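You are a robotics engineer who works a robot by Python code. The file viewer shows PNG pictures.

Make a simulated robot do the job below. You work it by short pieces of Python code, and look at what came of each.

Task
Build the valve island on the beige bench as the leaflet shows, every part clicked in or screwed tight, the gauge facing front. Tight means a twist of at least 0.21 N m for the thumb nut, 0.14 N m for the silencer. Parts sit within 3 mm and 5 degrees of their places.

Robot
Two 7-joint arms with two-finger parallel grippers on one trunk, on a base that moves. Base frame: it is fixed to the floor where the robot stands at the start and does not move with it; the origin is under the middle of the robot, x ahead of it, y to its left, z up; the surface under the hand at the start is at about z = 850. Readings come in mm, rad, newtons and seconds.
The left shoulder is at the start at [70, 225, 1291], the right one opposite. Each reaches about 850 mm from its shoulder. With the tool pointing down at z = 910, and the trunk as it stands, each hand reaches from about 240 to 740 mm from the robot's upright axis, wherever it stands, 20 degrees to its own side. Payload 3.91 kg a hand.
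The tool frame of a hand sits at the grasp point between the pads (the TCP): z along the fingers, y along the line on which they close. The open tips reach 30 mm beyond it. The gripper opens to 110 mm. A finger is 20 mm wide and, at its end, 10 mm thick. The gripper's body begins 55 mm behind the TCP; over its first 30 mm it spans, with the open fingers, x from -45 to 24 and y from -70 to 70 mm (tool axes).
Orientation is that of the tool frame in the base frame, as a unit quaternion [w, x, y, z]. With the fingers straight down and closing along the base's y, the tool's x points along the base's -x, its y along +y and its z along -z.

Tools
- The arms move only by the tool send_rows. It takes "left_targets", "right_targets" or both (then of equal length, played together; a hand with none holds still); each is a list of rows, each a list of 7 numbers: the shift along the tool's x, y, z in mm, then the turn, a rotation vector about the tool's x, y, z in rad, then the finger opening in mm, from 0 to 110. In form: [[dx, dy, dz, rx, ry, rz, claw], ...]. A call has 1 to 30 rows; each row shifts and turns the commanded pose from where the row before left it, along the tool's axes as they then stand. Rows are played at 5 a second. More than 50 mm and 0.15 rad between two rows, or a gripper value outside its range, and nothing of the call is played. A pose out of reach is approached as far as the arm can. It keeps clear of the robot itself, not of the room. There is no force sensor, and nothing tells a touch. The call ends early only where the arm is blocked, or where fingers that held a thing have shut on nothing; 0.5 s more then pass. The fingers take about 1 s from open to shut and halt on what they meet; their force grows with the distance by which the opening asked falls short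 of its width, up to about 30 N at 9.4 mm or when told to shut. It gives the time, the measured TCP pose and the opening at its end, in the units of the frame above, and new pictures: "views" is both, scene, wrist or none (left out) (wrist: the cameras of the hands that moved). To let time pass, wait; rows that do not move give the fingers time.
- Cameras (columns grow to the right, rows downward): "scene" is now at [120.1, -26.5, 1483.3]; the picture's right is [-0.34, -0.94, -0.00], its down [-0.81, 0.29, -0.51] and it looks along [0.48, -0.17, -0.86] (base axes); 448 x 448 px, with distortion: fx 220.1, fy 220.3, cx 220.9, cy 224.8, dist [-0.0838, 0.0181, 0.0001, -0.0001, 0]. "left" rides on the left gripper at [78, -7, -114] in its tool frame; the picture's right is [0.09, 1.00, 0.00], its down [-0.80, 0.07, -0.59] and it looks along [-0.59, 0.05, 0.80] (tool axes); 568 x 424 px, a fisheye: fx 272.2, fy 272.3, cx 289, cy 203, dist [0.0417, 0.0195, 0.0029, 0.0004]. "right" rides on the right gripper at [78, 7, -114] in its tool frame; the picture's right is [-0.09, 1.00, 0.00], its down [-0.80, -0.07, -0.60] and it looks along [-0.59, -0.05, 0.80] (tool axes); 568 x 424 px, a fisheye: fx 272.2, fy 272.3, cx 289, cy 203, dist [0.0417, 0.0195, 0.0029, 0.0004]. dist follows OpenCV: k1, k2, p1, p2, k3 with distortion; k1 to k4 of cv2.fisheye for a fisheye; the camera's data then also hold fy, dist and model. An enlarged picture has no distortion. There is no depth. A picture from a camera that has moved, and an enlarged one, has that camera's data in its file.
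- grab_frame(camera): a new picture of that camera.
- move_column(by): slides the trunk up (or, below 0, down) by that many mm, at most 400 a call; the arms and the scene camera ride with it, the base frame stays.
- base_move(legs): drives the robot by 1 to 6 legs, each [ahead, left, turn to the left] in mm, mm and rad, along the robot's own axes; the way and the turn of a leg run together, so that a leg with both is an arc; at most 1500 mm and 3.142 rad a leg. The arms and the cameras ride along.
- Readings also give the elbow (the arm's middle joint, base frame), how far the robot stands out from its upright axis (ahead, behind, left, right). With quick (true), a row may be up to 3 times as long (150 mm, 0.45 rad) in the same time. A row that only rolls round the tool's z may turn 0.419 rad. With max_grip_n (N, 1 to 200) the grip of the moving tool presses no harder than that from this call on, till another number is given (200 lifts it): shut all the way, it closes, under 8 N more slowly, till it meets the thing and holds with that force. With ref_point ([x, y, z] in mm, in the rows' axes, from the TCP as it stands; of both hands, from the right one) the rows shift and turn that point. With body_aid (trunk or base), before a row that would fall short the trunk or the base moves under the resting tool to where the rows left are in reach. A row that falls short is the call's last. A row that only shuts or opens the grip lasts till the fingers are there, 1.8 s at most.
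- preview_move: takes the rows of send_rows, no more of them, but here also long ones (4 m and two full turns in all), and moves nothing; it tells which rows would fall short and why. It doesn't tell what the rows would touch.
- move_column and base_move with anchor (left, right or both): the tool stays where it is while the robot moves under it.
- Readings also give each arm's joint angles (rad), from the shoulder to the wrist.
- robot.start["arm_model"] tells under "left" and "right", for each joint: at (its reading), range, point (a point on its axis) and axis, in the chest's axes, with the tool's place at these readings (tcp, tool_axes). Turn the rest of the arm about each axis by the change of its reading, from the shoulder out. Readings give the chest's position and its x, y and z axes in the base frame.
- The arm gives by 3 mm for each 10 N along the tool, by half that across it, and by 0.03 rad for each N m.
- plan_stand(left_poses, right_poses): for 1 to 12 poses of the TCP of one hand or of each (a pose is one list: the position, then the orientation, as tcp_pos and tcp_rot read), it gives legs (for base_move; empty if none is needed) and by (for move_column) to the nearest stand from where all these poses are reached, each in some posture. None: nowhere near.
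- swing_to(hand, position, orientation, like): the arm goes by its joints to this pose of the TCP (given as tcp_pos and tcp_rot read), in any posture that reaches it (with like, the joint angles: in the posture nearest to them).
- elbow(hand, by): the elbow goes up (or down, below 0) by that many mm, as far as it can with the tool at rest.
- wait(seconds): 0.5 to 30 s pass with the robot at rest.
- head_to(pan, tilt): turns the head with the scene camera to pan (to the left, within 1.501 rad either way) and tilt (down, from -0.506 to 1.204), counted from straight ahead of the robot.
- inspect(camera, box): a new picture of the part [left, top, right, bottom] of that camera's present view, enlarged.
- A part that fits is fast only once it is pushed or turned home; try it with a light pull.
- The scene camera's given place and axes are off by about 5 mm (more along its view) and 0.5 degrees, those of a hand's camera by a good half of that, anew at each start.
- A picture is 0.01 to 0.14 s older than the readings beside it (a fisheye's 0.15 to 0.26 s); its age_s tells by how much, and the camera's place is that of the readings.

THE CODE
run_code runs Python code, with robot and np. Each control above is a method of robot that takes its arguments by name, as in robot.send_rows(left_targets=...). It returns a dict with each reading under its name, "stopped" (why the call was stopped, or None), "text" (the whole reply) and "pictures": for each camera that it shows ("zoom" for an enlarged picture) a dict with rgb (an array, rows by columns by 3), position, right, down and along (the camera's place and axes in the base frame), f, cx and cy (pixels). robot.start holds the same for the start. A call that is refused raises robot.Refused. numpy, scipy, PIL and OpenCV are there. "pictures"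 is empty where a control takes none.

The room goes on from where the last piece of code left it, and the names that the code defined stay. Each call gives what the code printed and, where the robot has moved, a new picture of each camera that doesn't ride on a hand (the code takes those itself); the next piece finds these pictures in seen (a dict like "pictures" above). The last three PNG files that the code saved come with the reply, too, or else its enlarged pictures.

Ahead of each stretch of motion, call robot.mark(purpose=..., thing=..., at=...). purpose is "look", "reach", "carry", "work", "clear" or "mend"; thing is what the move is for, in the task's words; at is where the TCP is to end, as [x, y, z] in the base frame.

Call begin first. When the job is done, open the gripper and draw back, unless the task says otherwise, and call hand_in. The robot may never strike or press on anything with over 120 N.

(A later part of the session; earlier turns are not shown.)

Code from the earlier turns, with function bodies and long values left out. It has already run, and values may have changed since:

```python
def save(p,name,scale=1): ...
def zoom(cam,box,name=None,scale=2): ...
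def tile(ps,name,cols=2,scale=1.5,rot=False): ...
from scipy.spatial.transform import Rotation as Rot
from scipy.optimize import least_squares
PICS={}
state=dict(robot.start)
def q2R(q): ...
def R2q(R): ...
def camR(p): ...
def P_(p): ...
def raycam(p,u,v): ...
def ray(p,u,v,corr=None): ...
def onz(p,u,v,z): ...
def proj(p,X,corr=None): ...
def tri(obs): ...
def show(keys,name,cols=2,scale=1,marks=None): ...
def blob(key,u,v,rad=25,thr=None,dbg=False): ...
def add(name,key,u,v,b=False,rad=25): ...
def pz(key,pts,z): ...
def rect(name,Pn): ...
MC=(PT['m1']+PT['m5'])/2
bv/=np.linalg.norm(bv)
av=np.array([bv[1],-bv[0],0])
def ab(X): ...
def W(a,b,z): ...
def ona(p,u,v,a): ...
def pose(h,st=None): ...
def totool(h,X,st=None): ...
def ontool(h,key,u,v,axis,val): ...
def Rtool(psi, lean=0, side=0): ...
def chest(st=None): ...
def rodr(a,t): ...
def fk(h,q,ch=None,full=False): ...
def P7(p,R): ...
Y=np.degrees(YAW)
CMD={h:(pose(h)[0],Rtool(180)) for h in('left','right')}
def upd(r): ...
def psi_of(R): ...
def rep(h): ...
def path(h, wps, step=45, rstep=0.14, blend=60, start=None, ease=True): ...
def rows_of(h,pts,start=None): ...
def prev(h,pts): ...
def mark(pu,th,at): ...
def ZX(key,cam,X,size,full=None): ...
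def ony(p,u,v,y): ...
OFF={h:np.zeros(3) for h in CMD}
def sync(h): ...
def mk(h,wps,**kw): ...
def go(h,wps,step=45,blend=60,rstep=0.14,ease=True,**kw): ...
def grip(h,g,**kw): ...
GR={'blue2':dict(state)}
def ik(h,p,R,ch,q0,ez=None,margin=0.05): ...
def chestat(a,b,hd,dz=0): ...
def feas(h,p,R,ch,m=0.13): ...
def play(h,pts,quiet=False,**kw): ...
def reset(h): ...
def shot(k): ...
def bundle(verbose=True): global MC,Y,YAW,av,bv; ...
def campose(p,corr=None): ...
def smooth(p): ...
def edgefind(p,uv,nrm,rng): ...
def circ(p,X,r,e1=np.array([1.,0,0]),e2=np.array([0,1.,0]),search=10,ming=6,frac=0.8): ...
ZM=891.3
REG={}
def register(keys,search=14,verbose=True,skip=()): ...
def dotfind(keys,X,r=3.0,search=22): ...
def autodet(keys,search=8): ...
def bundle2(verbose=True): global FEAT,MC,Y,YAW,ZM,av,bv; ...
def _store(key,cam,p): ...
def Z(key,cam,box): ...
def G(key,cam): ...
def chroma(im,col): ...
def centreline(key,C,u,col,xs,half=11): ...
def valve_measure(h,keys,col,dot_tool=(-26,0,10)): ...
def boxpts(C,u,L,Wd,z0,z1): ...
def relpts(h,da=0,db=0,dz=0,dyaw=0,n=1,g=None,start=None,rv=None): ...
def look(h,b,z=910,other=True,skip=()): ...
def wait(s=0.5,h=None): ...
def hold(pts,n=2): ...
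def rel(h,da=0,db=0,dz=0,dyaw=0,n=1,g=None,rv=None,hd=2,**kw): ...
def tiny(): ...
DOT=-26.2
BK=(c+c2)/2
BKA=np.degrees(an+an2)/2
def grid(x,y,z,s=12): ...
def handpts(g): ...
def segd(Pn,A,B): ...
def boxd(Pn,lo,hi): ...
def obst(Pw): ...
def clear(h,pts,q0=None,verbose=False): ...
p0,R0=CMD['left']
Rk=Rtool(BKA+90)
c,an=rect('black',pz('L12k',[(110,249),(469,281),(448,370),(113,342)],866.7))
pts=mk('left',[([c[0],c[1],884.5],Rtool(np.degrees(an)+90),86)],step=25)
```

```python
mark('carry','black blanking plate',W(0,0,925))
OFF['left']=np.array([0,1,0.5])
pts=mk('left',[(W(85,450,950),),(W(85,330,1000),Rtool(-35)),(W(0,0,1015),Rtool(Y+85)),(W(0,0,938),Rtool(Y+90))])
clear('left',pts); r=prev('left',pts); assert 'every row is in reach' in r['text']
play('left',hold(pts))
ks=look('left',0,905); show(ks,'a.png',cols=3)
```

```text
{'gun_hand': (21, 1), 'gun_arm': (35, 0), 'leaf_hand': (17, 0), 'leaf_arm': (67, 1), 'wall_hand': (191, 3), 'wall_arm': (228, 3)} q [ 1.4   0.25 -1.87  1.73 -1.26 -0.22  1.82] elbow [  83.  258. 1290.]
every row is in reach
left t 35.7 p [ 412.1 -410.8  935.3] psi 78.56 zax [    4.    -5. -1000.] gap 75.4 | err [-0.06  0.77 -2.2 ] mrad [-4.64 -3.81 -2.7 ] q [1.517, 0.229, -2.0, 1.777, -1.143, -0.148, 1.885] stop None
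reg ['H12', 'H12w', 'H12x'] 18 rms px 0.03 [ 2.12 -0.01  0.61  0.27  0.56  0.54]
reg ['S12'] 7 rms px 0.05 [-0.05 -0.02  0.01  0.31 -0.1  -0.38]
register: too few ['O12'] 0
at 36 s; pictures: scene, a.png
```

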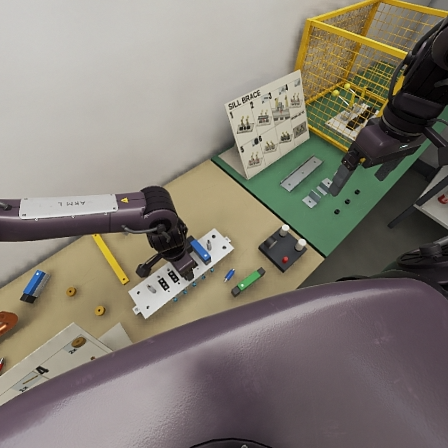

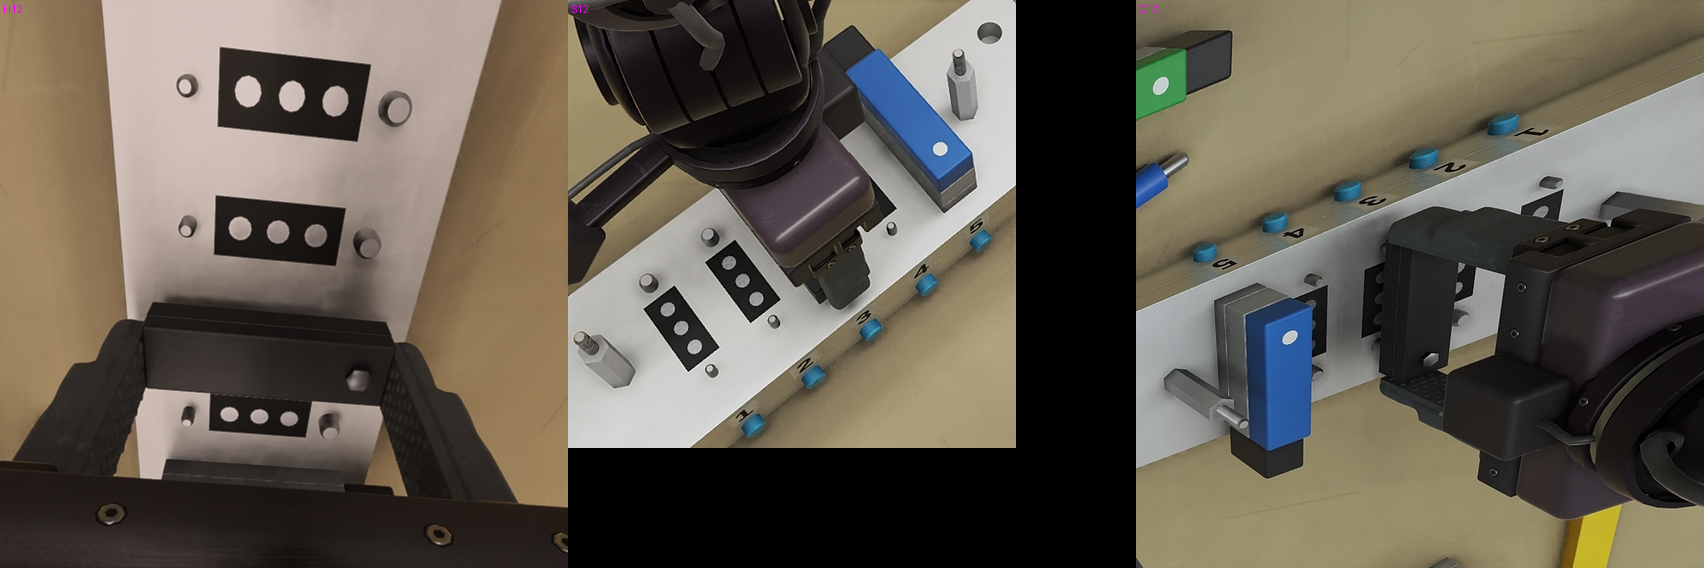

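```python
def fitedges(spec,x0,sig,rngs=(9,4,2.5),verbose=True,ming=4):
    # x: a,b,z(above manifold),rx,ry,rz in manifold axes; spec: {key:[(P0,P1),...]} in part axes
    Rm=np.array([av,bv,[0,0,1]]).T; x0=np.array(x0,float); x=x0.copy()
    tf=lambda x,Pn:W(x[0],x[1],x[2]+ZM)+Rot.from_rotvec(x[3:]).apply(Pn)@Rm.T
    for rng in rngs:
        D=[]
        for k,segs in spec.items():
            for A,Bp in segs:
                Pn=np.linspace(A,Bp,12); uv=proj(k,tf(x,Pn)); t=uv[-1]-uv[0]; n=np.array([t[1],-t[0]])/np.linalg.norm(t); N=np.tile(n,(len(uv),1))
                d,s=edgefind(k,uv,N,rng); ok=s>ming
                if ok.sum()>2: D.append((k,Pn[ok],(uv+d[:,None]*N)[ok],n))
        f=lambda x:np.r_[np.concatenate([(proj(k,tf(x,Pn))-uv)@n/0.8 for k,Pn,uv,n in D]),(x-x0)/sig]
        s=least_squares(f,x,x_scale=[1,1,1,.01,.01,.01],loss='soft_l1'); x=s.x
    if verbose: print('fit',x[:3],'deg',np.degrees(x[3:]),'res',[(k,round(float(np.median((proj(k,tf(x,Pn))-uv)@n)),2)) for k,Pn,uv,n in D])
    return x,lambda Pn:tf(x,np.array(Pn,float))
def plate_measure(ks,x0):
    i=ks[0][1:]; Z('K'+i,'left',[215,95,365,245]); ZX('Ow'+i,'right',W(0,-110,900),100); register('Ow'+i,8); ZX('Oz'+i,'right',W(0,0,905),60)
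    spec={'K'+i:[((-35,11,0),(35,11,0)),((-30,-10.8,15.8),(30,-10.8,15.8)),((-38,11,1),(-38,11,6)),((38,11,1),(38,11,6))],'Oz'+i:[((-33,-11,0),(-20,-11,0)),((20,-11,0),(34,-11,0))]}
    x,tf=fitedges(spec,x0,[5,5,1.5,.01,.005,.05]); return x,tf,['K'+i,'Oz'+i]
x,tf,kk=plate_measure(ks,[0,0,10.2,0,0,0]); show(kk,'a.png',marks=tf(boxpts(np.zeros(3),np.array([1.,0,0]),76,22,0,16)))
```

```text
reg ['Ow12'] 2 rms px 0.07 [ 0.3   1.08  0.07 -1.22 -0.07  1.33]
fit [-0.42  2.91 12.36] deg [ 0.36 -0.31  0.77] res [('K12', -2.17), ('K12', 1.07), ('K12', -0.12), ('K12', 0.17), ('Oz12', -0.02)]
at 36 s; pictures: a.png
```

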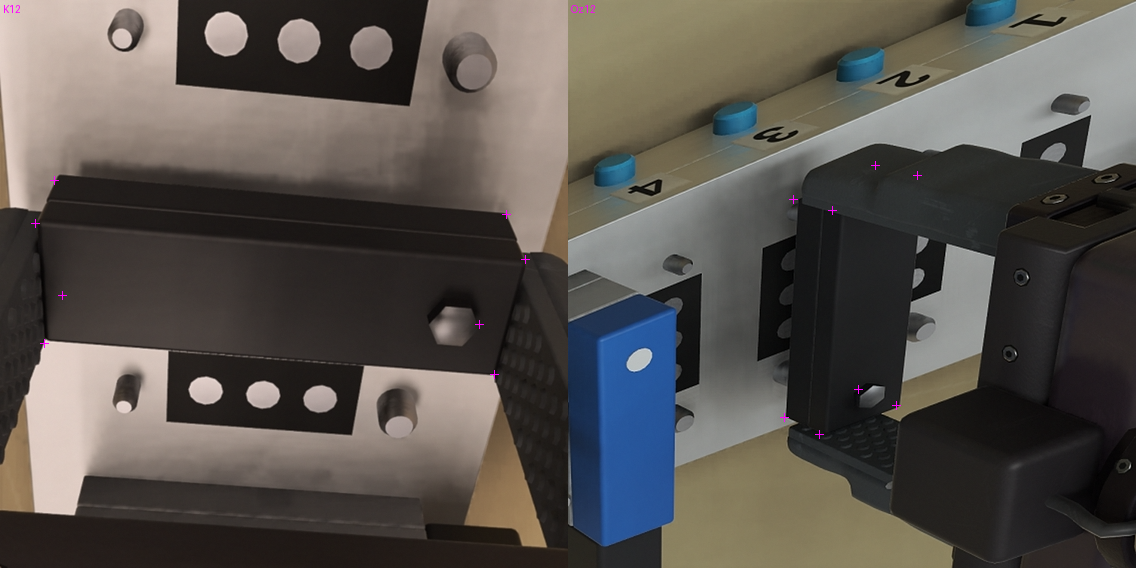

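```python
for z in(9,10,11,12):
    A=ab(pz('K12',[(59,175),(507,213)],ZM+z)); print(z,A[:,:2].ravel(),'len',np.linalg.norm(A[0]-A[1]).round(2),'far top',ab(pz('K12',[(46,340),(495,374)],ZM+z+16))[:,:2].ravel(),'O bottom',ab(pz('Oz12',[(231,205),(219,416)],ZM+z))[:,:2].ravel())
x,tf,kk=plate_measure(ks,[0,2,10.2,0,0,0]); show(kk,'a.png',marks=tf(boxpts(np.zeros(3),np.array([1.,0,0]),76,22,0,16)))
```

```text
9 [-38.5   12.93  38.62  13.02] len 77.12 far top [-38.83  -9.99  38.82  -9.97] O bottom [-34.24  -4.98  39.85  -4.58]
10 [-38.3   13.37  38.32  13.46] len 76.62 far top [-38.6   -9.33  38.48  -9.31] O bottom [-34.78  -5.66  39.15  -5.27]
11 [-38.1   13.82  38.02  13.9 ] len 76.12 far top [-38.38  -8.67  38.15  -8.65] O bottom [-35.32  -6.34  38.44  -5.95]
12 [-37.91  14.26  37.72  14.35] len 75.62 far top [-38.16  -8.01  37.81  -7.99] O bottom [-35.85  -7.02  37.74  -6.63]
reg ['Ow12'] 2 rms px 0.07 [ 0.27  1.06  0.03 -1.23 -0.04  1.28]
fit [-0.33  2.99 12.92] deg [-0.33 -0.14  0.16] res [('K12', -2.55), ('K12', 0.27), ('K12', -0.24), ('K12', 0.4), ('Oz12', -0.17), ('Oz12', -0.15)]
at 36 s; pictures: a.png
```

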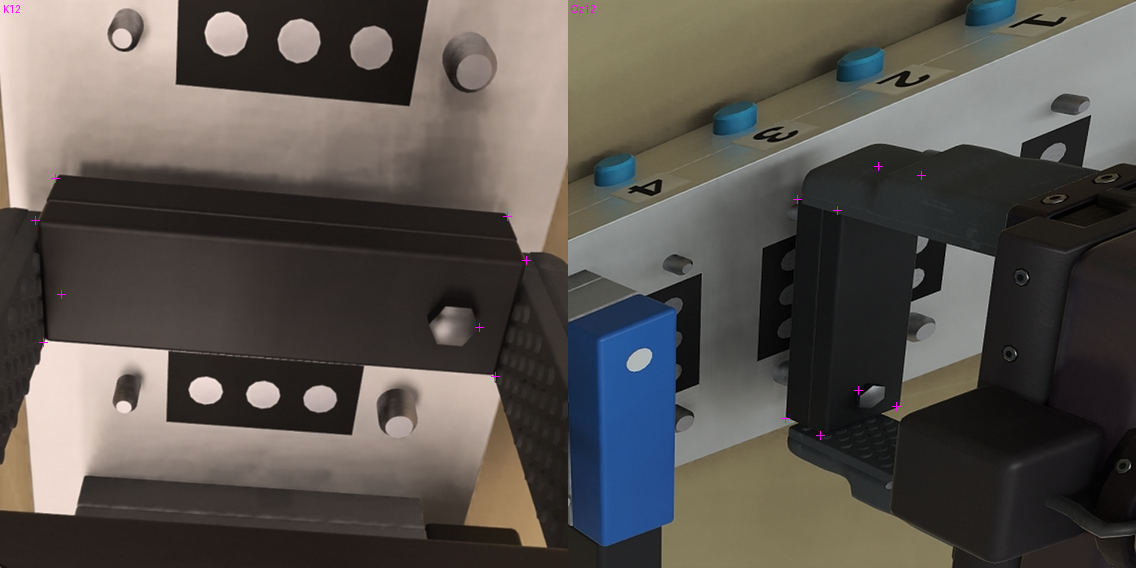

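```python
print('O pins',ab(pz('Oz12',[(118,266),(138,434),(515,104)],ZM+7)))
print('K pins',ab(pz('K12',[(122,38),(476,71),(124,406),(400,427)],ZM+7)))
print('L13k',[ontool('left','L13k',*uv,2,34) for uv in[(154,234),(412,256)]],[ontool('left','L13k',*uv,2,18) for uv in[(147,328),(405,347)]])
print('K12',[ontool('left','K12',*uv,2,34) for uv in[(59,175),(507,213)]],[ontool('left','K12',*uv,2,18) for uv in[(46,340),(495,374)]])
print(ab(pose('left')[0]),[(k,ab(X).round()) for k,X,uv in REG[shot('H12')]])
print(tri([('K12',454,327),('Oz12',306,395)]),ab(tri([('K12',454,327),('Oz12',306,395)])[0]))
```

```text
O pins [[-28.24 -35.61 897.66]
 [ 36.27 -28.41 897.66]
 [-28.33  72.68 897.66]]
K pins [[-28.04  35.84 897.66]
 [ 28.5   35.91 897.66]
 [-28.   -36.36 897.66]
 [ 28.44 -36.63 897.66]]
L13k [array([ 12.77, -37.4 ,  34.  ]), array([13.22, 38.35, 34.  ])] [array([ -9.24, -37.32,  18.  ]), array([-8.54, 38.39, 18.  ])]
K12 [array([ 13.81, -38.4 ,  34.  ]), array([14.27, 37.91, 34.  ])] [array([ -8.8 , -38.54,  18.  ]), array([-8.34, 38.15, 18.  ])]
[ -0.02  -0.23 935.3 ] [('H12', array([-12.,  72., 891.])), ('H12', array([  0.,  72., 891.])), ('H12', array([ 12.,  72., 891.])), ('H12', array([-12.,  36., 891.])), ('H12', array([  0.,  36., 891.])), ('H12', array([ 12.,  36., 891.])), ('H12', array([-12., -36., 891.])), ('H12', array([ -0., -36., 891.])), ('H12', array([ 12., -36., 891.])), ('H12w', array([-12.,  72., 891.])), ('H12w', array([-12.,  36., 891.])), ('H12w', array([-12., -36., 891.])), ('H12w', array([ -0., -36., 891.])), ('H12x', array([  0.,  72., 891.])), ('H12x', array([ 12.,  72., 891.])), ('H12x', array([  0.,  36., 891.])), ('H12x', array([ 12.,  36., 891.])), ('H12x', array([ 12., -36., 891.]))]
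(array([ 439.69, -412.09,  923.91]), [0.22, 0.22]) [ 27.29   3.9  923.91]
at 36 s; pictures: none, as the robot has not moved
```

```python
rel('left',0.2,-3.3,-3,n=1)
ks=look('left',0,905,other=False)
def plate2(ks,z):
    i=ks[0][1:]; Z('K'+i,'left',[215,95,365,245]); ZX('Ow'+i,'right',W(0,-110,900),100); register('Ow'+i,8); ZX('Oz'+i,'right',W(0,0,905),60)
    o0,R0=campose('K12'); o1,R1=campose('K'+i)
    X=np.array([W(-28.2,3.3,ZM+12),W(27.8,3.38,ZM+12)]); X1=(X-o0)@R0@R1.T+o1; print('holes',ab(X1)-[0,0,ZM]); return ['K'+i,'Oz'+i]
kk=plate2(ks,9); show(kk,'a.png',scale=0.8)
```

```text
left t 36.4 p [ 410.9 -412.9  935.3] psi 78.55 zax [    3.    -3. -1000.] gap 75.4 | err [-0.81  1.95  0.8 ] mrad [-3.09 -2.54 -2.7 ] q [1.51, 0.216, -2.002, 1.761, -1.141, -0.148, 1.881] stop None
reg ['H13', 'H13w', 'H13x'] 19 rms px 0.05 [ 0.7  -0.97  0.63 -0.26  0.37  0.  ]
reg ['S13'] 7 rms px 0.05 [-0.08 -0.03  0.17  0.36 -0.17 -0.46]
reg ['Ow13'] 2 rms px 0.06 [ 0.35  1.08  0.07 -1.24  0.1   1.21]
holes [[-28.63   0.66   9.55]
 [ 27.37   0.71   9.49]]
at 36 s; pictures: scene, a.png
```

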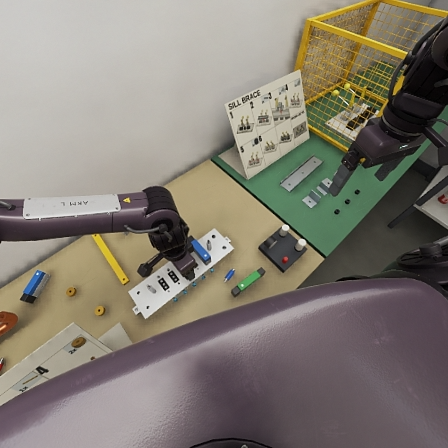

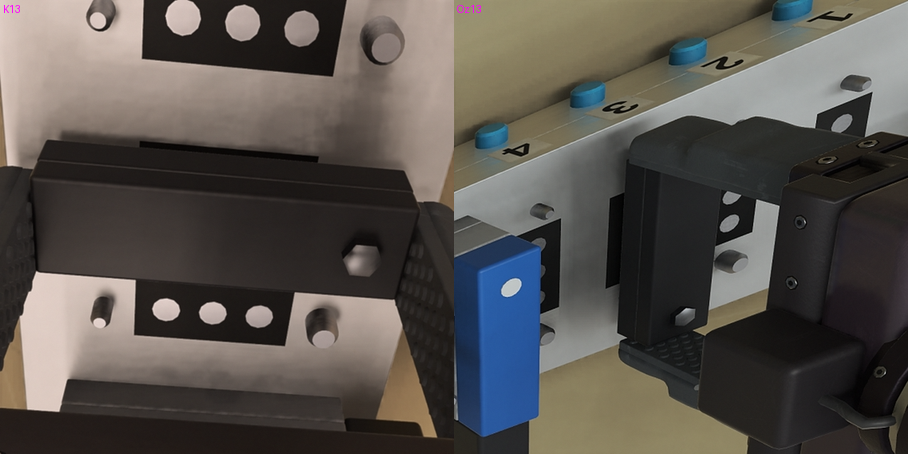

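```python
def down(h,da,db,dz,first=1.5,n=2,hd=2,dyaw=0,**kw):
    p1=relpts(h,da,db,-first,dyaw); return play(h,hold(p1+relpts(h,0,0,dz+first,n=n,start=p1[0][:2]),hd),**kw)
down('left',0.6,-0.7,-8.5)
ks=look('left',0,905,other=False); kk=plate2(ks,3); tiny()
```

```text
left t 37.5 p [ 411.7 -415.6  926. ] psi 78.55 zax [    3.    -3. -1000.] gap 75.4 | err [-0.46  0.05  0.  ] mrad [-3.09 -2.54 -2.7 ] q [1.492, 0.204, -2.011, 1.735, -1.131, -0.155, 1.869] stop None
reg ['H14', 'H14w', 'H14x'] 18 rms px 0.04 [ 1.08  1.16 -0.04 -0.1   0.62 -0.11]
reg ['S14'] 7 rms px 0.05 [-0.09 -0.07  0.16  0.41 -0.17 -0.43]
reg ['Ow14'] 2 rms px 0.07 [ 0.28  1.19  0.11 -1.36 -0.11  1.38]
holes [[-27.78  -0.57   1.82]
 [ 28.22  -0.51   1.87]]
at 38 s; pictures: scene, a.png
```

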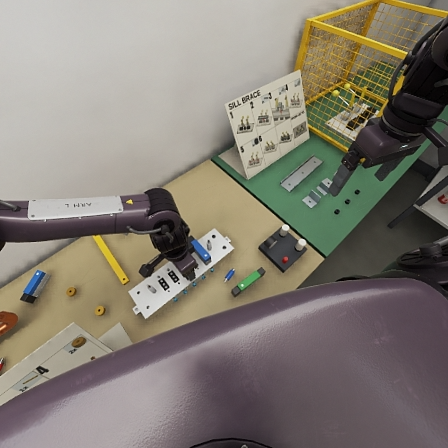

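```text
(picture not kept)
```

```python
mark('work','black blanking plate',W(0,0,924))
rel('left',0,0.2,-8,n=3)
ks=look('left',0,905,other=False); kk=plate2(ks,3); show(kk,'a.png',scale=0.8)
```

```text
left t 38.6 p [ 411.9 -413.7  925.1] psi 78.48 zax [    4.    -2. -1000.] gap 75.4 | err [-0.3   1.76  7.1 ] mrad [-1.82 -4.08 -3.96] q [1.489, 0.202, -2.011, 1.724, -1.131, -0.152, 1.861] stop None
reg ['H15', 'H15w', 'H15x'] 18 rms px 0.03 [ 2.38 -0.3  -1.43 -0.23  0.31  0.9 ]
reg ['S15'] 7 rms px 0.04 [-0.06 -0.06 -0.04  0.41 -0.17 -0.52]
reg ['Ow15'] 2 rms px 0.04 [-0.19 -0.09 -0.08  0.03 -0.12 -0.12]
holes [[-27.89  -0.07   0.44]
 [ 28.11  -0.03   0.31]]
at 39 s; pictures: scene, a.png
```

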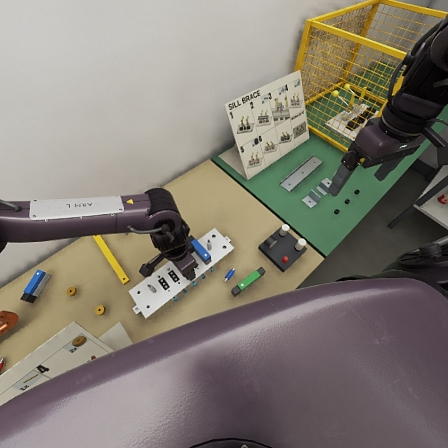

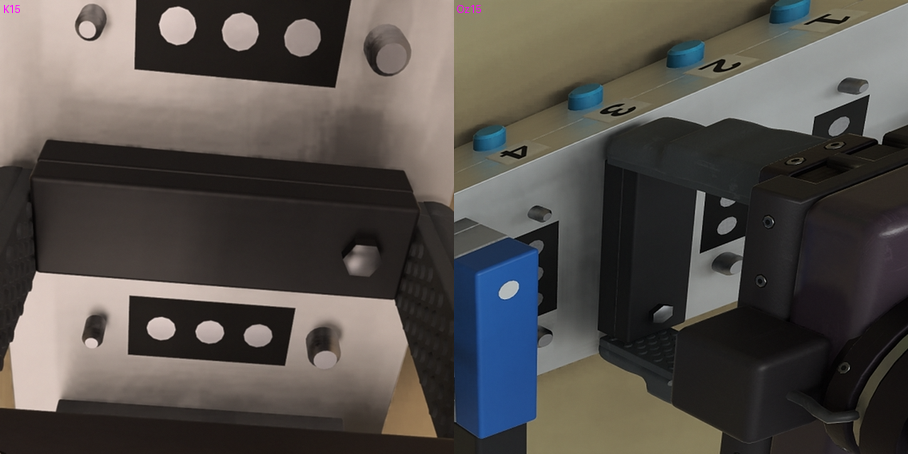

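```python
rel('left',0,0,9.7,n=2)
ks=look('left',0,905,other=False); kk=plate2(ks,3)
# next parts from the standing scene camera
ZX('Sb1','scene',[756,-79,880],50);ZX('Sor','scene',[690,-415,880],45);ZX('Sgr','scene',[232,-508,885],55)
B1,B1A=rect('blue1 L',pz('L0blue',[(109,343),(369,272),(399,332),(142,399)],896.7)); rect('blue1 S',pz('S3b1',[(235,123),(102,308),(144,322),(280,136)],896.7))
OR,ORA=rect('orange L',pz('L3or',[(178,255),(395,336),(347,398),(138,320)],896.7)); rect('orange S',pz('S3or',[(117,271),(247,115),(293,138),(163,295)],896.7))
GN,GNA=rect('green R',pz('R0gr',[(424,286),(158,231),(165,317),(422,370)],896.7)); print(ab([B1,OR,GN])); tiny()
```

```text
left t 40.0 p [ 412.1 -415.2  928.4] psi 78.56 zax [    5.    -6. -1000.] gap 75.4 | err [-0.1   0.26  0.7 ] mrad [-6.19 -5.07 -2.7 ] q [1.494, 0.211, -2.004, 1.747, -1.136, -0.159, 1.873] stop None
reg ['H16', 'H16w', 'H16x'] 18 rms px 0.05 [ 0.6   0.02  0.01 -1.37 -0.29  0.91]
reg ['S16'] 7 rms px 0.04 [-0.1  -0.06  0.08  0.38 -0.18 -0.4 ]
reg ['Ow16'] 2 rms px 0.11 [ 0.53 -0.12 -0.38  0.54  0.37  0.72]
holes [[-28.4   -0.36   4.31]
 [ 27.6   -0.31   4.34]]
blue1 L c [755.18 -77.24 896.7 ] sides [74.62 21.19 75.1  20.79] dir01 deg 114.03
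blue1 S c [754.28 -78.15 896.7 ] sides [75.26 19.38 75.57 21.4 ] dir01 deg 113.17
orange L c [ 691.06 -414.16  896.7 ] sides [75.27 20.96 74.42 20.33] dir01 deg -77.39
orange S c [ 690.03 -414.84  896.7 ] sides [74.42 21.87 74.22 21.19] dir01 deg -77.9
green R c [ 232.89 -506.05  896.7 ] sides [76.15 21.45 76.41 21.95] dir01 deg -104.96
[[ 271.12  394.04  896.7 ]
 [ 274.2    51.08  896.7 ]
 [-157.11 -128.73  896.7 ]]
at 40 s; pictures: scene, a.png
```

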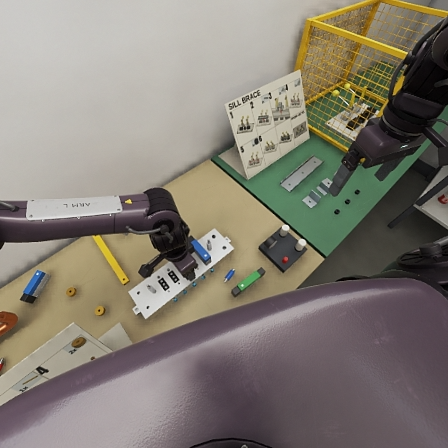

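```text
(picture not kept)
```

```python
def flex(k):
    o,R=campose(k); v=(MC-o)@R; return v[:2]/v[2]*1000
for ref,seq in(('S8',(5,8,9,10,11)),('S13',(12,13,14,15,16))):
    for i in seq:
        st=PICS[f'S{i}']['st']; print(i,flex(f'S{i}')-flex(ref),'fk rel chest',ab(fk('left',st['left_joint angles'],chest(PICS[ref]['st']))[0]),'cam',ab(campose(f'H{i}')[0]))
show(['K16','Oz16'],'a.png',scale=0.8)
```

```text
5 [0.04 0.  ] fk rel chest [ -2.33 -68.02 958.97] cam [  79.55  -62.93 1075.8 ]
8 [0. 0.] fk rel chest [ -3.04 -69.7  959.16] cam [  78.49  -64.64 1075.5 ]
9 [-0.2  -1.69] fk rel chest [ -2.14 -70.52 951.55] cam [  78.77  -65.11 1069.53]
10 [-0.18 -2.21] fk rel chest [ -1.14 -71.18 948.22] cam [  79.89  -65.31 1065.65]
11 [-0.36  0.14] fk rel chest [ -2.   -70.62 949.73] cam [  79.89  -65.52 1065.68]
12 [ 0.18 -0.18] fk rel chest [ -1.61   1.82 938.79] cam [  -7.91   81.32 1053.86]
13 [0. 0.] fk rel chest [ -2.24  -1.17 935.73] cam [  -8.14   78.32 1051.57]
14 [ 0.45 -0.34] fk rel chest [ -2.06  -2.74 927.09] cam [  -7.62   77.27 1043.78]
15 [ 0.96 -1.94] fk rel chest [ -0.12  -3.42 925.8 ] cam [  -7.2    77.39 1042.53]
16 [0.33 0.18] fk rel chest [ -2.9   -2.21 929.94] cam [  -8.14   77.5  1046.26]
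at 40 s; pictures: a.png
```

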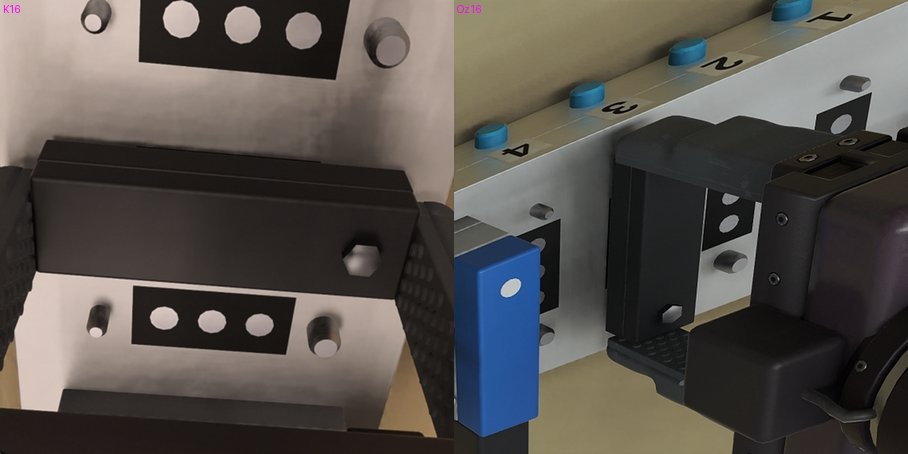

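```python
mark('mend','black blanking plate',W(0,0,924))
def plate2(ks):
    o0,R0=campose('K12'); o1,R1=campose(ks[0])
    X=np.array([W(-28.2,3.3,ZM+12),W(27.8,3.38,ZM+12)]); X1=ab((X-o0)@R0@R1.T+o1)-[0,0,ZM]; print('holes',X1.ravel(),'flex',flex(ks[1])-flex('S13')); return X1.mean(0)
rel('left',0.3,0.2,7,n=1)
ks=look('left',0,905,other=False); m=plate2(ks)
down('left',0.1-m[0],-m[1],-m[2]-3)
ks=look('left',0,905,other=False); m=plate2(ks)
if m[2]<4:
    rel('left',0,0,-8,n=3)
    ks=look('left',0,905,other=False); m=plate2(ks)
Z('K','left',[215,95,365,245]); ZX('Oz','right',W(0,0,905),60); show(['K','Oz'],'a.png',scale=0.8)
```

```text
left t 40.7 p [ 412.  -412.3  936.3] psi 78.56 zax [    5.    -3. -1000.] gap 75.4 | err [-0.53  3.02  1.6 ] mrad [-3.37 -5.35 -2.7 ] q [1.506, 0.218, -1.991, 1.759, -1.15, -0.148, 1.88] stop None
reg ['H17', 'H17w', 'H17x'] 18 rms px 0.05 [ 1.46  0.12  0.3  -1.38  0.38  0.27]
reg ['S17'] 7 rms px 0.05 [-0.08 -0.02  0.02  0.33 -0.15 -0.51]
holes [-28.22   0.03  10.99  27.78   0.1   11.01] flex [ 0.23 -0.41]
left t 41.9 p [ 411.2 -414.   924.7] psi 78.55 zax [    2.     1. -1000.] gap 75.4 | err [-1.63  1.45  4.  ] mrad [ 1.27 -1.55 -2.7 ] q [1.482, 0.208, -2.004, 1.726, -1.136, -0.157, 1.857] stop None
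reg ['H18', 'H18w', 'H18x'] 18 rms px 0.06 [ 1.08  0.65 -0.63 -2.15 -0.27  1.01]
reg ['S18'] 7 rms px 0.05 [-0.04  0.   -0.19  0.27 -0.11 -0.56]
holes [-27.88  -0.09   0.47  28.12   0.     0.33] flex [ 0.24 -1.6 ]
left t 43.0 p [ 411.2 -414.1  924.7] psi 78.55 zax [    2.     4. -1000.] gap 75.4 | err [-1.63  1.35 12.  ] mrad [ 4.08 -1.82 -2.7 ] q [1.48, 0.204, -2.002, 1.716, -1.138, -0.154, 1.852] stop None
reg ['H19', 'H19w', 'H19x'] 18 rms px 0.05 [ 1.11  0.72 -0.7  -1.74 -0.48  1.3 ]
reg ['S19'] 7 rms px 0.04 [-0.08 -0.05 -0.03  0.37 -0.23 -0.56]
holes [-27.89  -0.09   0.45  28.11  -0.     0.32] flex [ 0.61 -3.3 ]
at 43 s; pictures: scene, a.png
```

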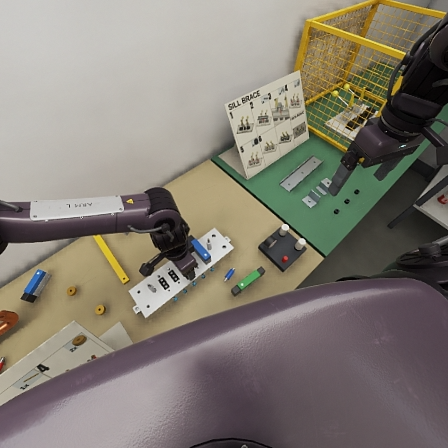

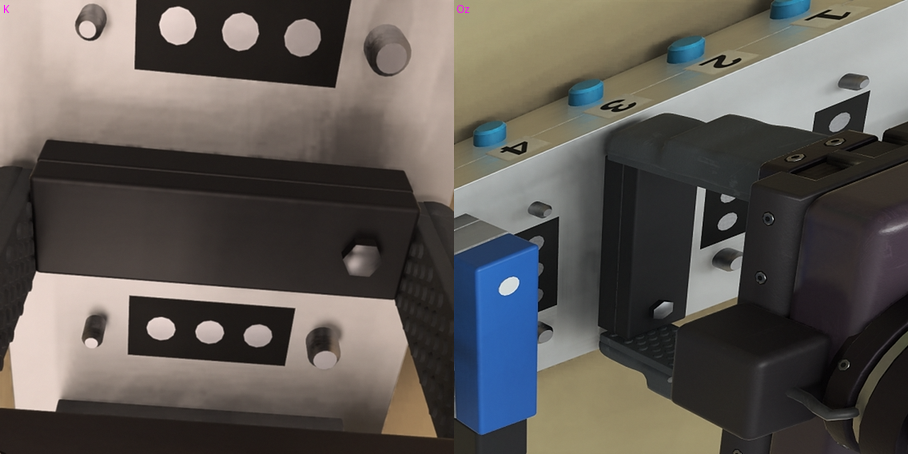

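```python
mark('work','black blanking plate',W(0,0,925))
p1=relpts('left',0,0,10,n=2); play('left',hold(p1+relpts('left',0,0,2.4,n=2,start=p1[-1][:2])))
ks=look('left',0,905,other=False); m=plate2(ks); tiny()
```

```text
left t 44.3 p [ 411.2 -414.   924.7] psi 78.55 zax [    3.     3. -1000.] gap 75.4 | err [-1.63  1.45 -0.4 ] mrad [ 2.54 -3.09 -2.7 ] q [1.482, 0.213, -2.0, 1.737, -1.14, -0.164, 1.864] stop None
reg ['H20', 'H20w', 'H20x'] 18 rms px 0.04 [ 1.12  0.75 -0.61 -1.29 -0.42  1.24]
reg ['S20'] 7 rms px 0.06 [ 0.02 -0.01 -0.28  0.35  0.01 -0.55]
holes [-27.9   -0.1    0.43  28.1    0.03   0.33] flex [-0.05  0.6 ]
at 44 s; pictures: scene, a.png
```

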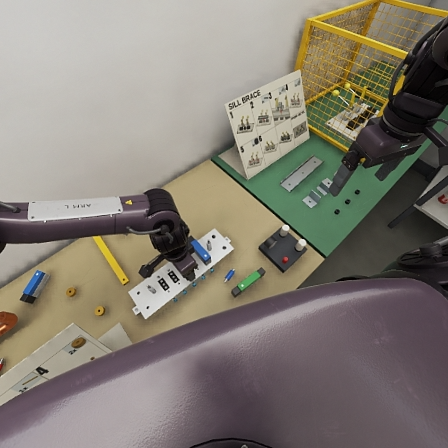

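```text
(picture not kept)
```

```python
B1A=113.7; B1=np.array([754.9,-77.6,896.7]); p0,R0=CMD['left']
for psi,ln in((B1A,0),(B1A,-8),(B1A,-12),(B1A-180,0)):
    R=Rtool(psi,ln); p=B1-[0,0,20]-30*R[:,2]
    pts=path('left',[(W(0,0,1010),None,86),(W(290,290,1030),R,42),(p+[0,0,70],),(p,)]); print(psi,ln); q=clear('left',pts)
    R2=Rtool(psi+Y-B1A,ln); clear('left',path('left',[(p+[0,0,50],R,22),(W(290,290,1030),R),(W(0,72,1040),R2),(W(0,72,917)-30*R2[:,2],)],start=(p,R)),q)
ZX('Swall','scene',W(365,100,850),50); Z('Swall2','scene',[185,120,245,180]); G('Rf','right'); show(['Swall','Swall2'],'a.png',scale=0.7)
```

```text
113.7 0
{'gun_hand': (5, 16), 'gun_arm': (56, 16), 'leaf_hand': (96, 4), 'leaf_arm': (152, 0), 'wall_hand': (17, 12), 'wall_arm': (41, 12)} q [ 1.51  1.01 -2.14  1.18 -0.98  0.19  1.21] elbow [  39.  473. 1323.]
{'gun_hand': (5, 0), 'gun_arm': (66, 0), 'leaf_hand': (86, 16), 'leaf_arm': (117, 22), 'wall_hand': (15, 3), 'wall_arm': (40, 3)} q [ 1.64  0.41 -2.13  2.01 -1.06 -0.16  0.32] elbow [  93.  303. 1353.]
113.7 -8
{'gun_hand': (18, 15), 'gun_arm': (83, 16), 'leaf_hand': (100, 4), 'leaf_arm': (152, 0), 'wall_hand': (7, 12), 'wall_arm': (25, 12)} q [ 1.5   0.87 -2.18  1.06 -1.1   0.22  1.22] elbow [  60.  436. 1319.]
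{'gun_hand': (18, 0), 'gun_arm': (91, 0), 'leaf_hand': (86, 16), 'leaf_arm': (114, 22), 'wall_hand': (6, 3), 'wall_arm': (24, 3)} q [ 1.65  0.34 -2.16  2.07 -1.1  -0.32  0.46] elbow [  92.  280. 1355.]
113.7 -12
{'gun_hand': (27, 15), 'gun_arm': (96, 16), 'leaf_hand': (102, 4), 'leaf_arm': (152, 0), 'wall_hand': (3, 12), 'wall_arm': (17, 12)} q [ 1.49  0.79 -2.2   0.97 -1.15  0.25  1.21] elbow [  70.  415. 1314.]
{'gun_hand': (27, 0), 'gun_arm': (103, 0), 'leaf_hand': (86, 16), 'leaf_arm': (114, 22), 'wall_hand': (2, 3), 'wall_arm': (17, 3)} q [ 1.65  0.29 -2.17  2.09 -1.13 -0.39  0.54] elbow [  90.  265. 1355.]
-66.3 0
{'gun_hand': (48, 25), 'gun_arm': (56, 25), 'leaf_hand': (119, 10), 'leaf_arm': (152, 0), 'wall_hand': (17, 20), 'wall_arm': (40, 20)} q [ 1.71  0.92 -2.53  1.24 -0.77  0.33 -1.76] elbow [  52.  454. 1354.]
{'gun_hand': (48, 0), 'gun_arm': (66, 0), 'leaf_hand': (86, 16), 'leaf_arm': (117, 22), 'wall_hand': (16, 3), 'wall_arm': (40, 3)} q [ 1.87  0.23 -2.4   2.04 -0.77 -0.04 -2.69] elbow [  80.  254. 1417.]
at 44 s; pictures: a.png
```

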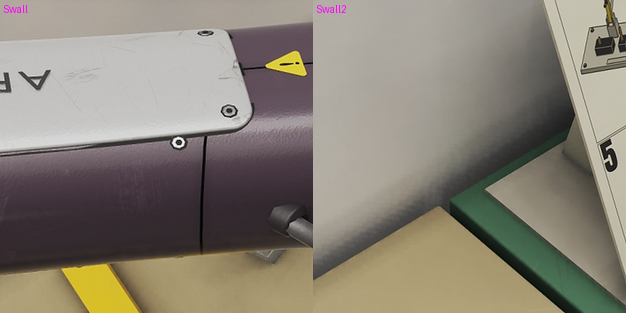

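```python
def checked(h,pts,hd=1,minclear=12):
    r=robot.preview_move(**{h+'_targets':rows_of(h,pts if len(pts)<=30 else pts[::-1][::2][::-1])}); assert 'every row is in reach' in r['text'], r['text']
    clear(h,pts); return play(h,hold(pts,hd))
mark('clear','black blanking plate',W(0,0,1010))
OFF['left']=np.array([-0.5,1.5,0.5])
play('left',relpts('left',0,0,-1.2,g=86)*2)
mark('reach','blue valve',[*B1[:2],907])
checked('left',mk('left',[(W(0,-3,1015),None,86),(W(255,340,1015),Rtool(B1A-170),44),([*B1[:2],985],Rtool(B1A-180),42),([*B1[:2],950],)]))
ZX('Lb1','left',B1,170); u_=lambda d:np.array([np.cos(np.radians(d)),np.sin(np.radians(d)),0])
def loose(key,C,ang,col):
    c=circ(key,C+DOT*u_(ang)+[0,0,.3],3.5,search=25); X=onz(key,*c[:2],897); C2=X-DOT*u_(ang)-[0,0,1.5]
    o,k=centreline(key,C2,u_(ang),col,np.arange(-34,35,2.)); ang+=np.degrees(k); C2=X-DOT*u_(ang); print('valve',C2,ang); return C2,ang
C,an=loose('Lb1',B1,B1A,'blue'); show(['Lb1'],'a.png',scale=0.7,marks=boxpts(C,u_(an),76,22,-46,0))
```

```text
left t 45.1 p [ 409.6 -413.8  924.3] psi 78.55 zax [    2.     4. -1000.] gap 85.5 | err [-3.23  1.65  0.4 ] mrad [ 4.08 -1.82 -2.7 ] q [1.478, 0.209, -2.0, 1.731, -1.141, -0.162, 1.864] stop None
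{'gun_hand': (49, 21), 'gun_arm': (78, 22), 'leaf_hand': (97, 9), 'leaf_arm': (139, 9), 'wall_hand': (28, 22), 'wall_arm': (51, 21)} q [ 1.84  0.97 -2.54  1.31 -0.88  0.33 -1.79] elbow [  42.  466. 1377.]
left t 51.0 p [755.5 -79.5 951.9] psi -66.33 zax [    5.    -3. -1000.] gap 42.7 | err [ 0.1 -0.4  2.4] mrad [-3.28 -5.02 -0.54] q [1.667, 1.07, -2.185, 1.288, -1.061, 0.185, -1.92] stop None
centreline n 35 width 21.75 offset 0.12 yaw deg 0.19 res 0.01
valve [756.19 -80.65 897.  ] 113.88918039243991
at 51 s; pictures: scene, a.png
```

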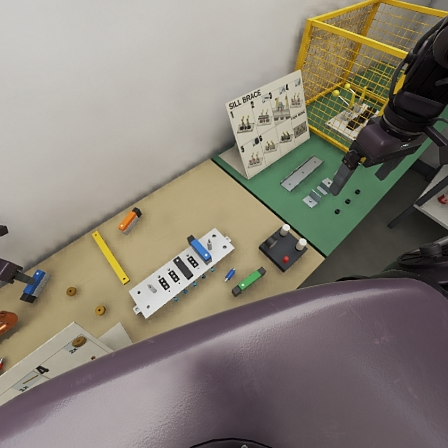

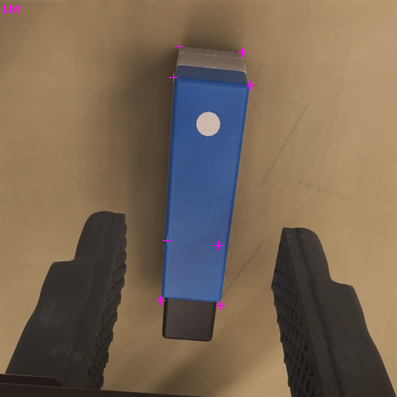

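```python
def take(h,p,R,g,step=28,**kw):
    sync(h); pts=mk(h,[(p,R,g)],step=step); pts.append((*pts[-1][:2],0)); return play(h,pts,**kw)
take('left',[C[0],C[1],908],Rtool(an-180),36)
assert 19<state['left_finger_gap']<23
mark('carry','blue valve',W(0,72,947))
OFF['left']=np.array([-1,1.5,1])
checked('left',mk('left',[([C[0],C[1],975],),(W(235,320,1015),Rtool(-85)),(W(0,72,1035),Rtool(Y-172)),(W(0,72,962),Rtool(Y-180))]),hd=2)
ks=look('left',72,925); show(ks,'a.png',cols=3,scale=0.8)
m,k=valve_measure('left',ks,'blue',(26,0,11))
```

```text
left t 52.5 p [752.5 -80.9 904.4] psi -66.33 zax [    3.    -2. -1000.] gap 21.6 | err [-3.59 -0.65 -1.2 ] mrad [-2.18 -3.35 -3.85] q [1.539, 1.011, -2.183, 1.204, -0.951, 0.201, -1.909] stop None
{'gun_hand': (51, 0), 'gun_arm': (68, 0), 'leaf_hand': (75, 13), 'leaf_arm': (119, 13), 'wall_hand': (26, 0), 'wall_arm': (50, 0)} q [ 1.7   0.41 -2.14  2.03 -1.05 -0.11 -2.79] elbow [  91.  302. 1368.]
left t 58.0 p [ 424.4 -339.7  960.4] psi 168.86 zax [   -0.    -2. -1000.] gap 21.6 | err [-2.86  1.77 -0.6 ] mrad [-1.99  0.2   2.7 ] q [1.679, 0.414, -2.135, 2.04, -1.054, -0.143, -2.791] stop None
reg ['H21', 'H21w', 'H21x'] 13 rms px 0.10 [-0.07  0.05 -0.77 -0.85  0.92  2.95]
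reg ['S21'] 7 rms px 0.07 [-0.1  -0.01  0.3  -0.21  0.41  1.4 ]
reg ['O21'] 4 rms px 0.12 [-0.14  0.26  0.08  0.62 -0.41  2.94]
H21 [275.22 304.11   0.14   1.  ]
S21 None
O21 [331.19 266.43   0.03   1.  ]
dot [-29.57  71.67 952.  ] [0.01, 0.01] tool [27.7  -0.13  8.4 ]
centreline n 33 width 21.65 offset 0.15 yaw deg 0.39 res 0.04
centre [ -3.37  71.85 950.5 ] via line 71.8220260765247 bottom above manifold 15.0
at 58 s; pictures: scene, a.png
```

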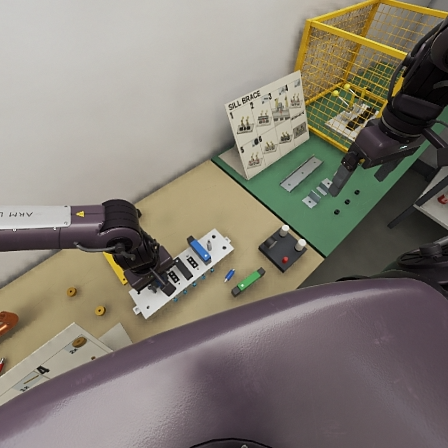

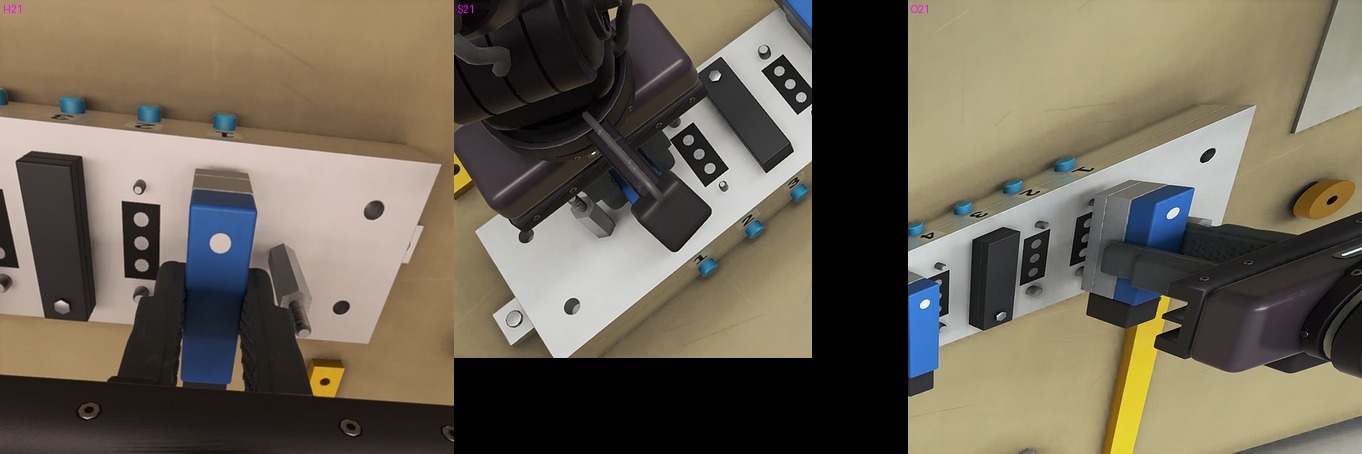

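```python
import io,contextlib
def quiet(f,*a,**k):
    with contextlib.redirect_stdout(io.StringIO()) as s: r=f(*a,**k)
    global LASTOUT; LASTOUT=s.getvalue(); return r
def vm(h,b,col,dt,other=True,ref=None):
    ks=quiet(look,h,b,925,other); o=LASTOUT; m,k=quiet(valve_measure,h,ks,col,dt)
    print([l[:60] for l in o.split('\n') if 'few' in l],[l for l in LASTOUT.split('\n') if l.startswith('dot')],'=> a %.2f b %.2f z %.2f yaw %.2f'%(m[0],m[1]-b,m[2],np.degrees(k)),'flex',flex(ks[1])-(0 if ref is None else ref)); return m-[0,b,0],k,ks
rel('left',-m[0],72-m[1],9.5-m[2],-k,n=1)
m,k,ks=vm('left',72,'blue',(27,0,9)); f0=flex(ks[1]); z0=m[2]
assert np.hypot(m[0],m[1])<1.5
down('left',-m[0],-m[1],-z0-1,dyaw=-k)
m,k,ks=vm('left',72,'blue',(27,0,9),ref=f0)
if m[2]<4.5:
    mark('work','blue valve',W(0,72,945))
    rel('left',0,0,-6.5,n=2); m,k,ks=vm('left',72,'blue',(27,0,9),ref=f0)
tiny()
```

```text
left t 58.7 p [ 428.3 -339.5  953.6] psi 168.41 zax [    2.    -2. -1000.] gap 21.6 | err [-2.29  2.48 -1.86] mrad [-2.19 -1.79  1.52] q [1.669, 0.415, -2.147, 2.019, -1.04, -0.145, -2.822] stop None
[] ['dot [-25.31  72.91 945.74] [0.0, 0.0] tool [27.24 -0.08  7.8 ]'] => a 0.89 b 0.87 z 8.78 yaw -0.09 flex [-171.76  204.22]
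left t 59.8 p [ 427.4 -340.8  948.5] psi 168.29 zax [    8.    -3. -1000.] gap 21.6 | err [-2.15  1.86  2.82] mrad [-2.8  -7.76 -2.1 ] q [1.655, 0.4, -2.152, 2.004, -1.038, -0.157, -2.82] stop None
[] ['dot [-26.51  71.55 940.31] [0.03, 0.03] tool [27.86 -0.05  7.96]'] => a -0.31 b -0.49 z 3.35 yaw -0.09 flex [ 0.12 -1.06]
left t 60.7 p [ 427.8 -341.6  945.8] psi 168.29 zax [   -4.     2. -1000.] gap 21.6 | err [-1.75  1.06  6.62] mrad [ 2.39  3.78 -2.1 ] q [1.646, 0.398, -2.155, 1.988, -1.03, -0.148, -2.836] stop None
[] ['dot [-26.01  71.53 937.11] [0.02, 0.02] tool [27.81  0.61  8.81]'] => a 0.19 b -0.53 z 0.15 yaw -0.13 flex [-0.1  -1.77]
at 61 s; pictures: scene, a.png
```

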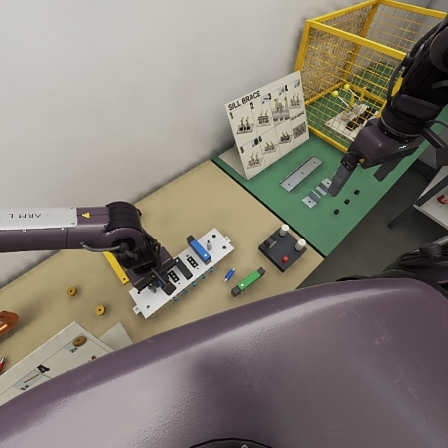

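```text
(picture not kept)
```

```python
def pull(h,tot):
    p1=relpts(h,0,0,tot-2,n=2); play(h,hold(p1+relpts(h,0,0,2,n=1,start=p1[-1][:2])))
pull('left',8.8); m,k,ks=vm('left',72,'blue',(27,0,9),ref=f0)
OR=np.array([690.6,-414.5,896.7]);ORA=-77.6
for psi in(ORA,):
    R=Rtool(psi); p=OR+[0,0,11]
    q=clear('left',path('left',[(W(0,72,1020),None,30),(W(140,60,1020),Rtool(-135),42),(p+[0,0,80],R,42),(p,)]))
    clear('left',path('left',[(p+[0,0,90],R,22),(W(0,-36,1030),Rtool(Y)),(W(0,-36,947),)],start=(p,R)),q)
tiny()
```

```text
left t 61.8 p [ 427.9 -341.5  945.8] psi 168.29 zax [   -4.     0. -1000.] gap 21.6 | err [-1.65  1.16 -2.18] mrad [ 0.4   3.98 -2.1 ] q [1.648, 0.403, -2.155, 1.998, -1.03, -0.154, -2.833] stop None
[] ['dot [-26.    71.6  937.14] [0.02, 0.02] tool [27.88  0.59  8.77]'] => a 0.20 b -0.46 z 0.18 yaw -0.15 flex [-0.39 -0.08]
{'gun_hand': (315, 6), 'gun_arm': (277, 18), 'leaf_hand': (104, 1), 'leaf_arm': (123, 0), 'wall_hand': (35, 18), 'wall_arm': (49, 17)} q [ 1.4   0.16 -2.03  0.69 -1.12  0.25 -1.74] elbow [  76.  228. 1286.]
{'gun_hand': (344, 3), 'gun_arm': (270, 7), 'leaf_hand': (195, 8), 'leaf_arm': (133, 13), 'wall_hand': (35, 0), 'wall_arm': (49, 0)} q [ 1.38  0.17 -1.8   1.63 -1.32 -0.2   0.24] elbow [  76.  229. 1285.]
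at 62 s; pictures: scene, a.png
```

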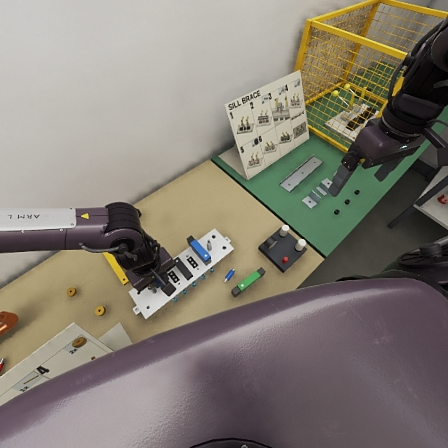

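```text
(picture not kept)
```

```python
mark('clear','blue valve',W(0,72,1020))
play('left',relpts('left',0,0,-1.2,g=28)*2,quiet=True); sync('left'); p0=pose('left')[0]
mark('reach','orange valve',[*OR[:2],908])
checked('left',mk('left',[(p0+[0,0,40],None,28),(p0+[0,0,78],None,30),([*OR[:2],1000],Rtool(ORA-6),42),([*OR[:2],950],Rtool(ORA))]),hd=2)
ZX('Lor','left',OR,170); C,an=loose('Lor',OR,ORA,'orange'); show(['Lor'],'a.png',scale=0.7,marks=boxpts(C,u_(an),76,22,-46,0))
```

```text
{'gun_hand': (315, 6), 'gun_arm': (283, 17), 'leaf_hand': (106, 1), 'leaf_arm': (124, 0), 'wall_hand': (34, 16), 'wall_arm': (49, 17)} q [ 1.48  0.21 -1.98  0.81 -1.19  0.22 -1.71] elbow [  84.  243. 1311.]
left t 67.0 p [ 690.9 -416.3  947.8] psi -77.66 zax [    0.    -0. -1000.] gap 41.5 | err [ 0.25 -0.44 -1.78] mrad [ 0.    0.   -1.04] q [1.478, 0.22, -1.967, 0.82, -1.196, 0.209, -1.712] stop None
centreline n 35 width 21.75 offset -0.11 yaw deg -0.16 res 0.01
valve [ 691.59 -416.61  897.  ] -77.76390284265472
at 67 s; pictures: scene, a.png
```

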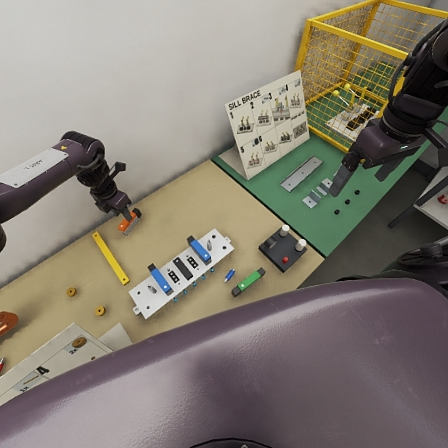

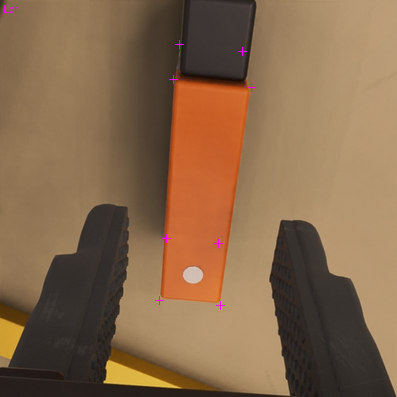

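```python
take('left',[C[0],C[1],908],Rtool(an),36)
assert 19<state['left_finger_gap']<23
mark('carry','orange valve',W(0,-36,948))
OFF['left']=np.array([-1.5,2,0])
checked('left',mk('left',[([C[0],C[1],985],),(W(0,-36,1025),Rtool(Y-4)),(W(0,-35.5,971),Rtool(Y))]),hd=2)
m,k,ks=vm('left',-36,'orange',(-26,0,11)); print(LASTOUT); show(ks,'a.png',cols=3,scale=0.8)
```

```text
left t 69.3 p [ 691.4 -414.9  911.6] psi -77.66 zax [    3.     0. -1000.] gap 21.3 | err [0.06 1.27 1.82] mrad [ 0.3  -2.81  1.82] q [1.403, 0.175, -1.998, 0.721, -1.133, 0.216, -1.74] stop None
{'gun_hand': (347, 3), 'gun_arm': (265, 6), 'leaf_hand': (198, 8), 'leaf_arm': (140, 11), 'wall_hand': (33, 0), 'wall_arm': (47, 0)} q [ 1.41  0.17 -1.76  1.66 -1.37 -0.18  0.27] elbow [  81.  231. 1294.]
left t 73.1 p [ 408.9 -443.9  971.2] psi -11.14 zax [    2.    -0. -1000.] gap 21.3 | err [2.19 3.49 0.2 ] mrad [-0.2  -1.99  2.7 ] q [1.613, 0.133, -1.983, 1.723, -1.161, -0.028, 0.365] stop None
[] ['dot [-23.33 -32.52 957.97] [0.08, 0.52, 0.49] tool [-26.69  -0.87  13.18]'] => a 2.87 b 3.41 z 21.01 yaw -0.17 flex [-172.8   204.03]
H26 [258.68 446.82  -0.01   1.  ]
S26 [240.6  235.9   -0.02   1.  ]
O26 [336.27 273.35  -0.03   1.  ]
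dot [-23.33 -32.52 957.97] [0.08, 0.52, 0.49] tool [-26.69  -0.87  13.18]
centreline n 27 width 21.75 offset -0.01 yaw deg -0.17 res 0.12
centre [  2.87 -32.59 956.47] via line -32.53093663138133 bottom above manifold 21.0
at 73 s; pictures: scene, a.png
```

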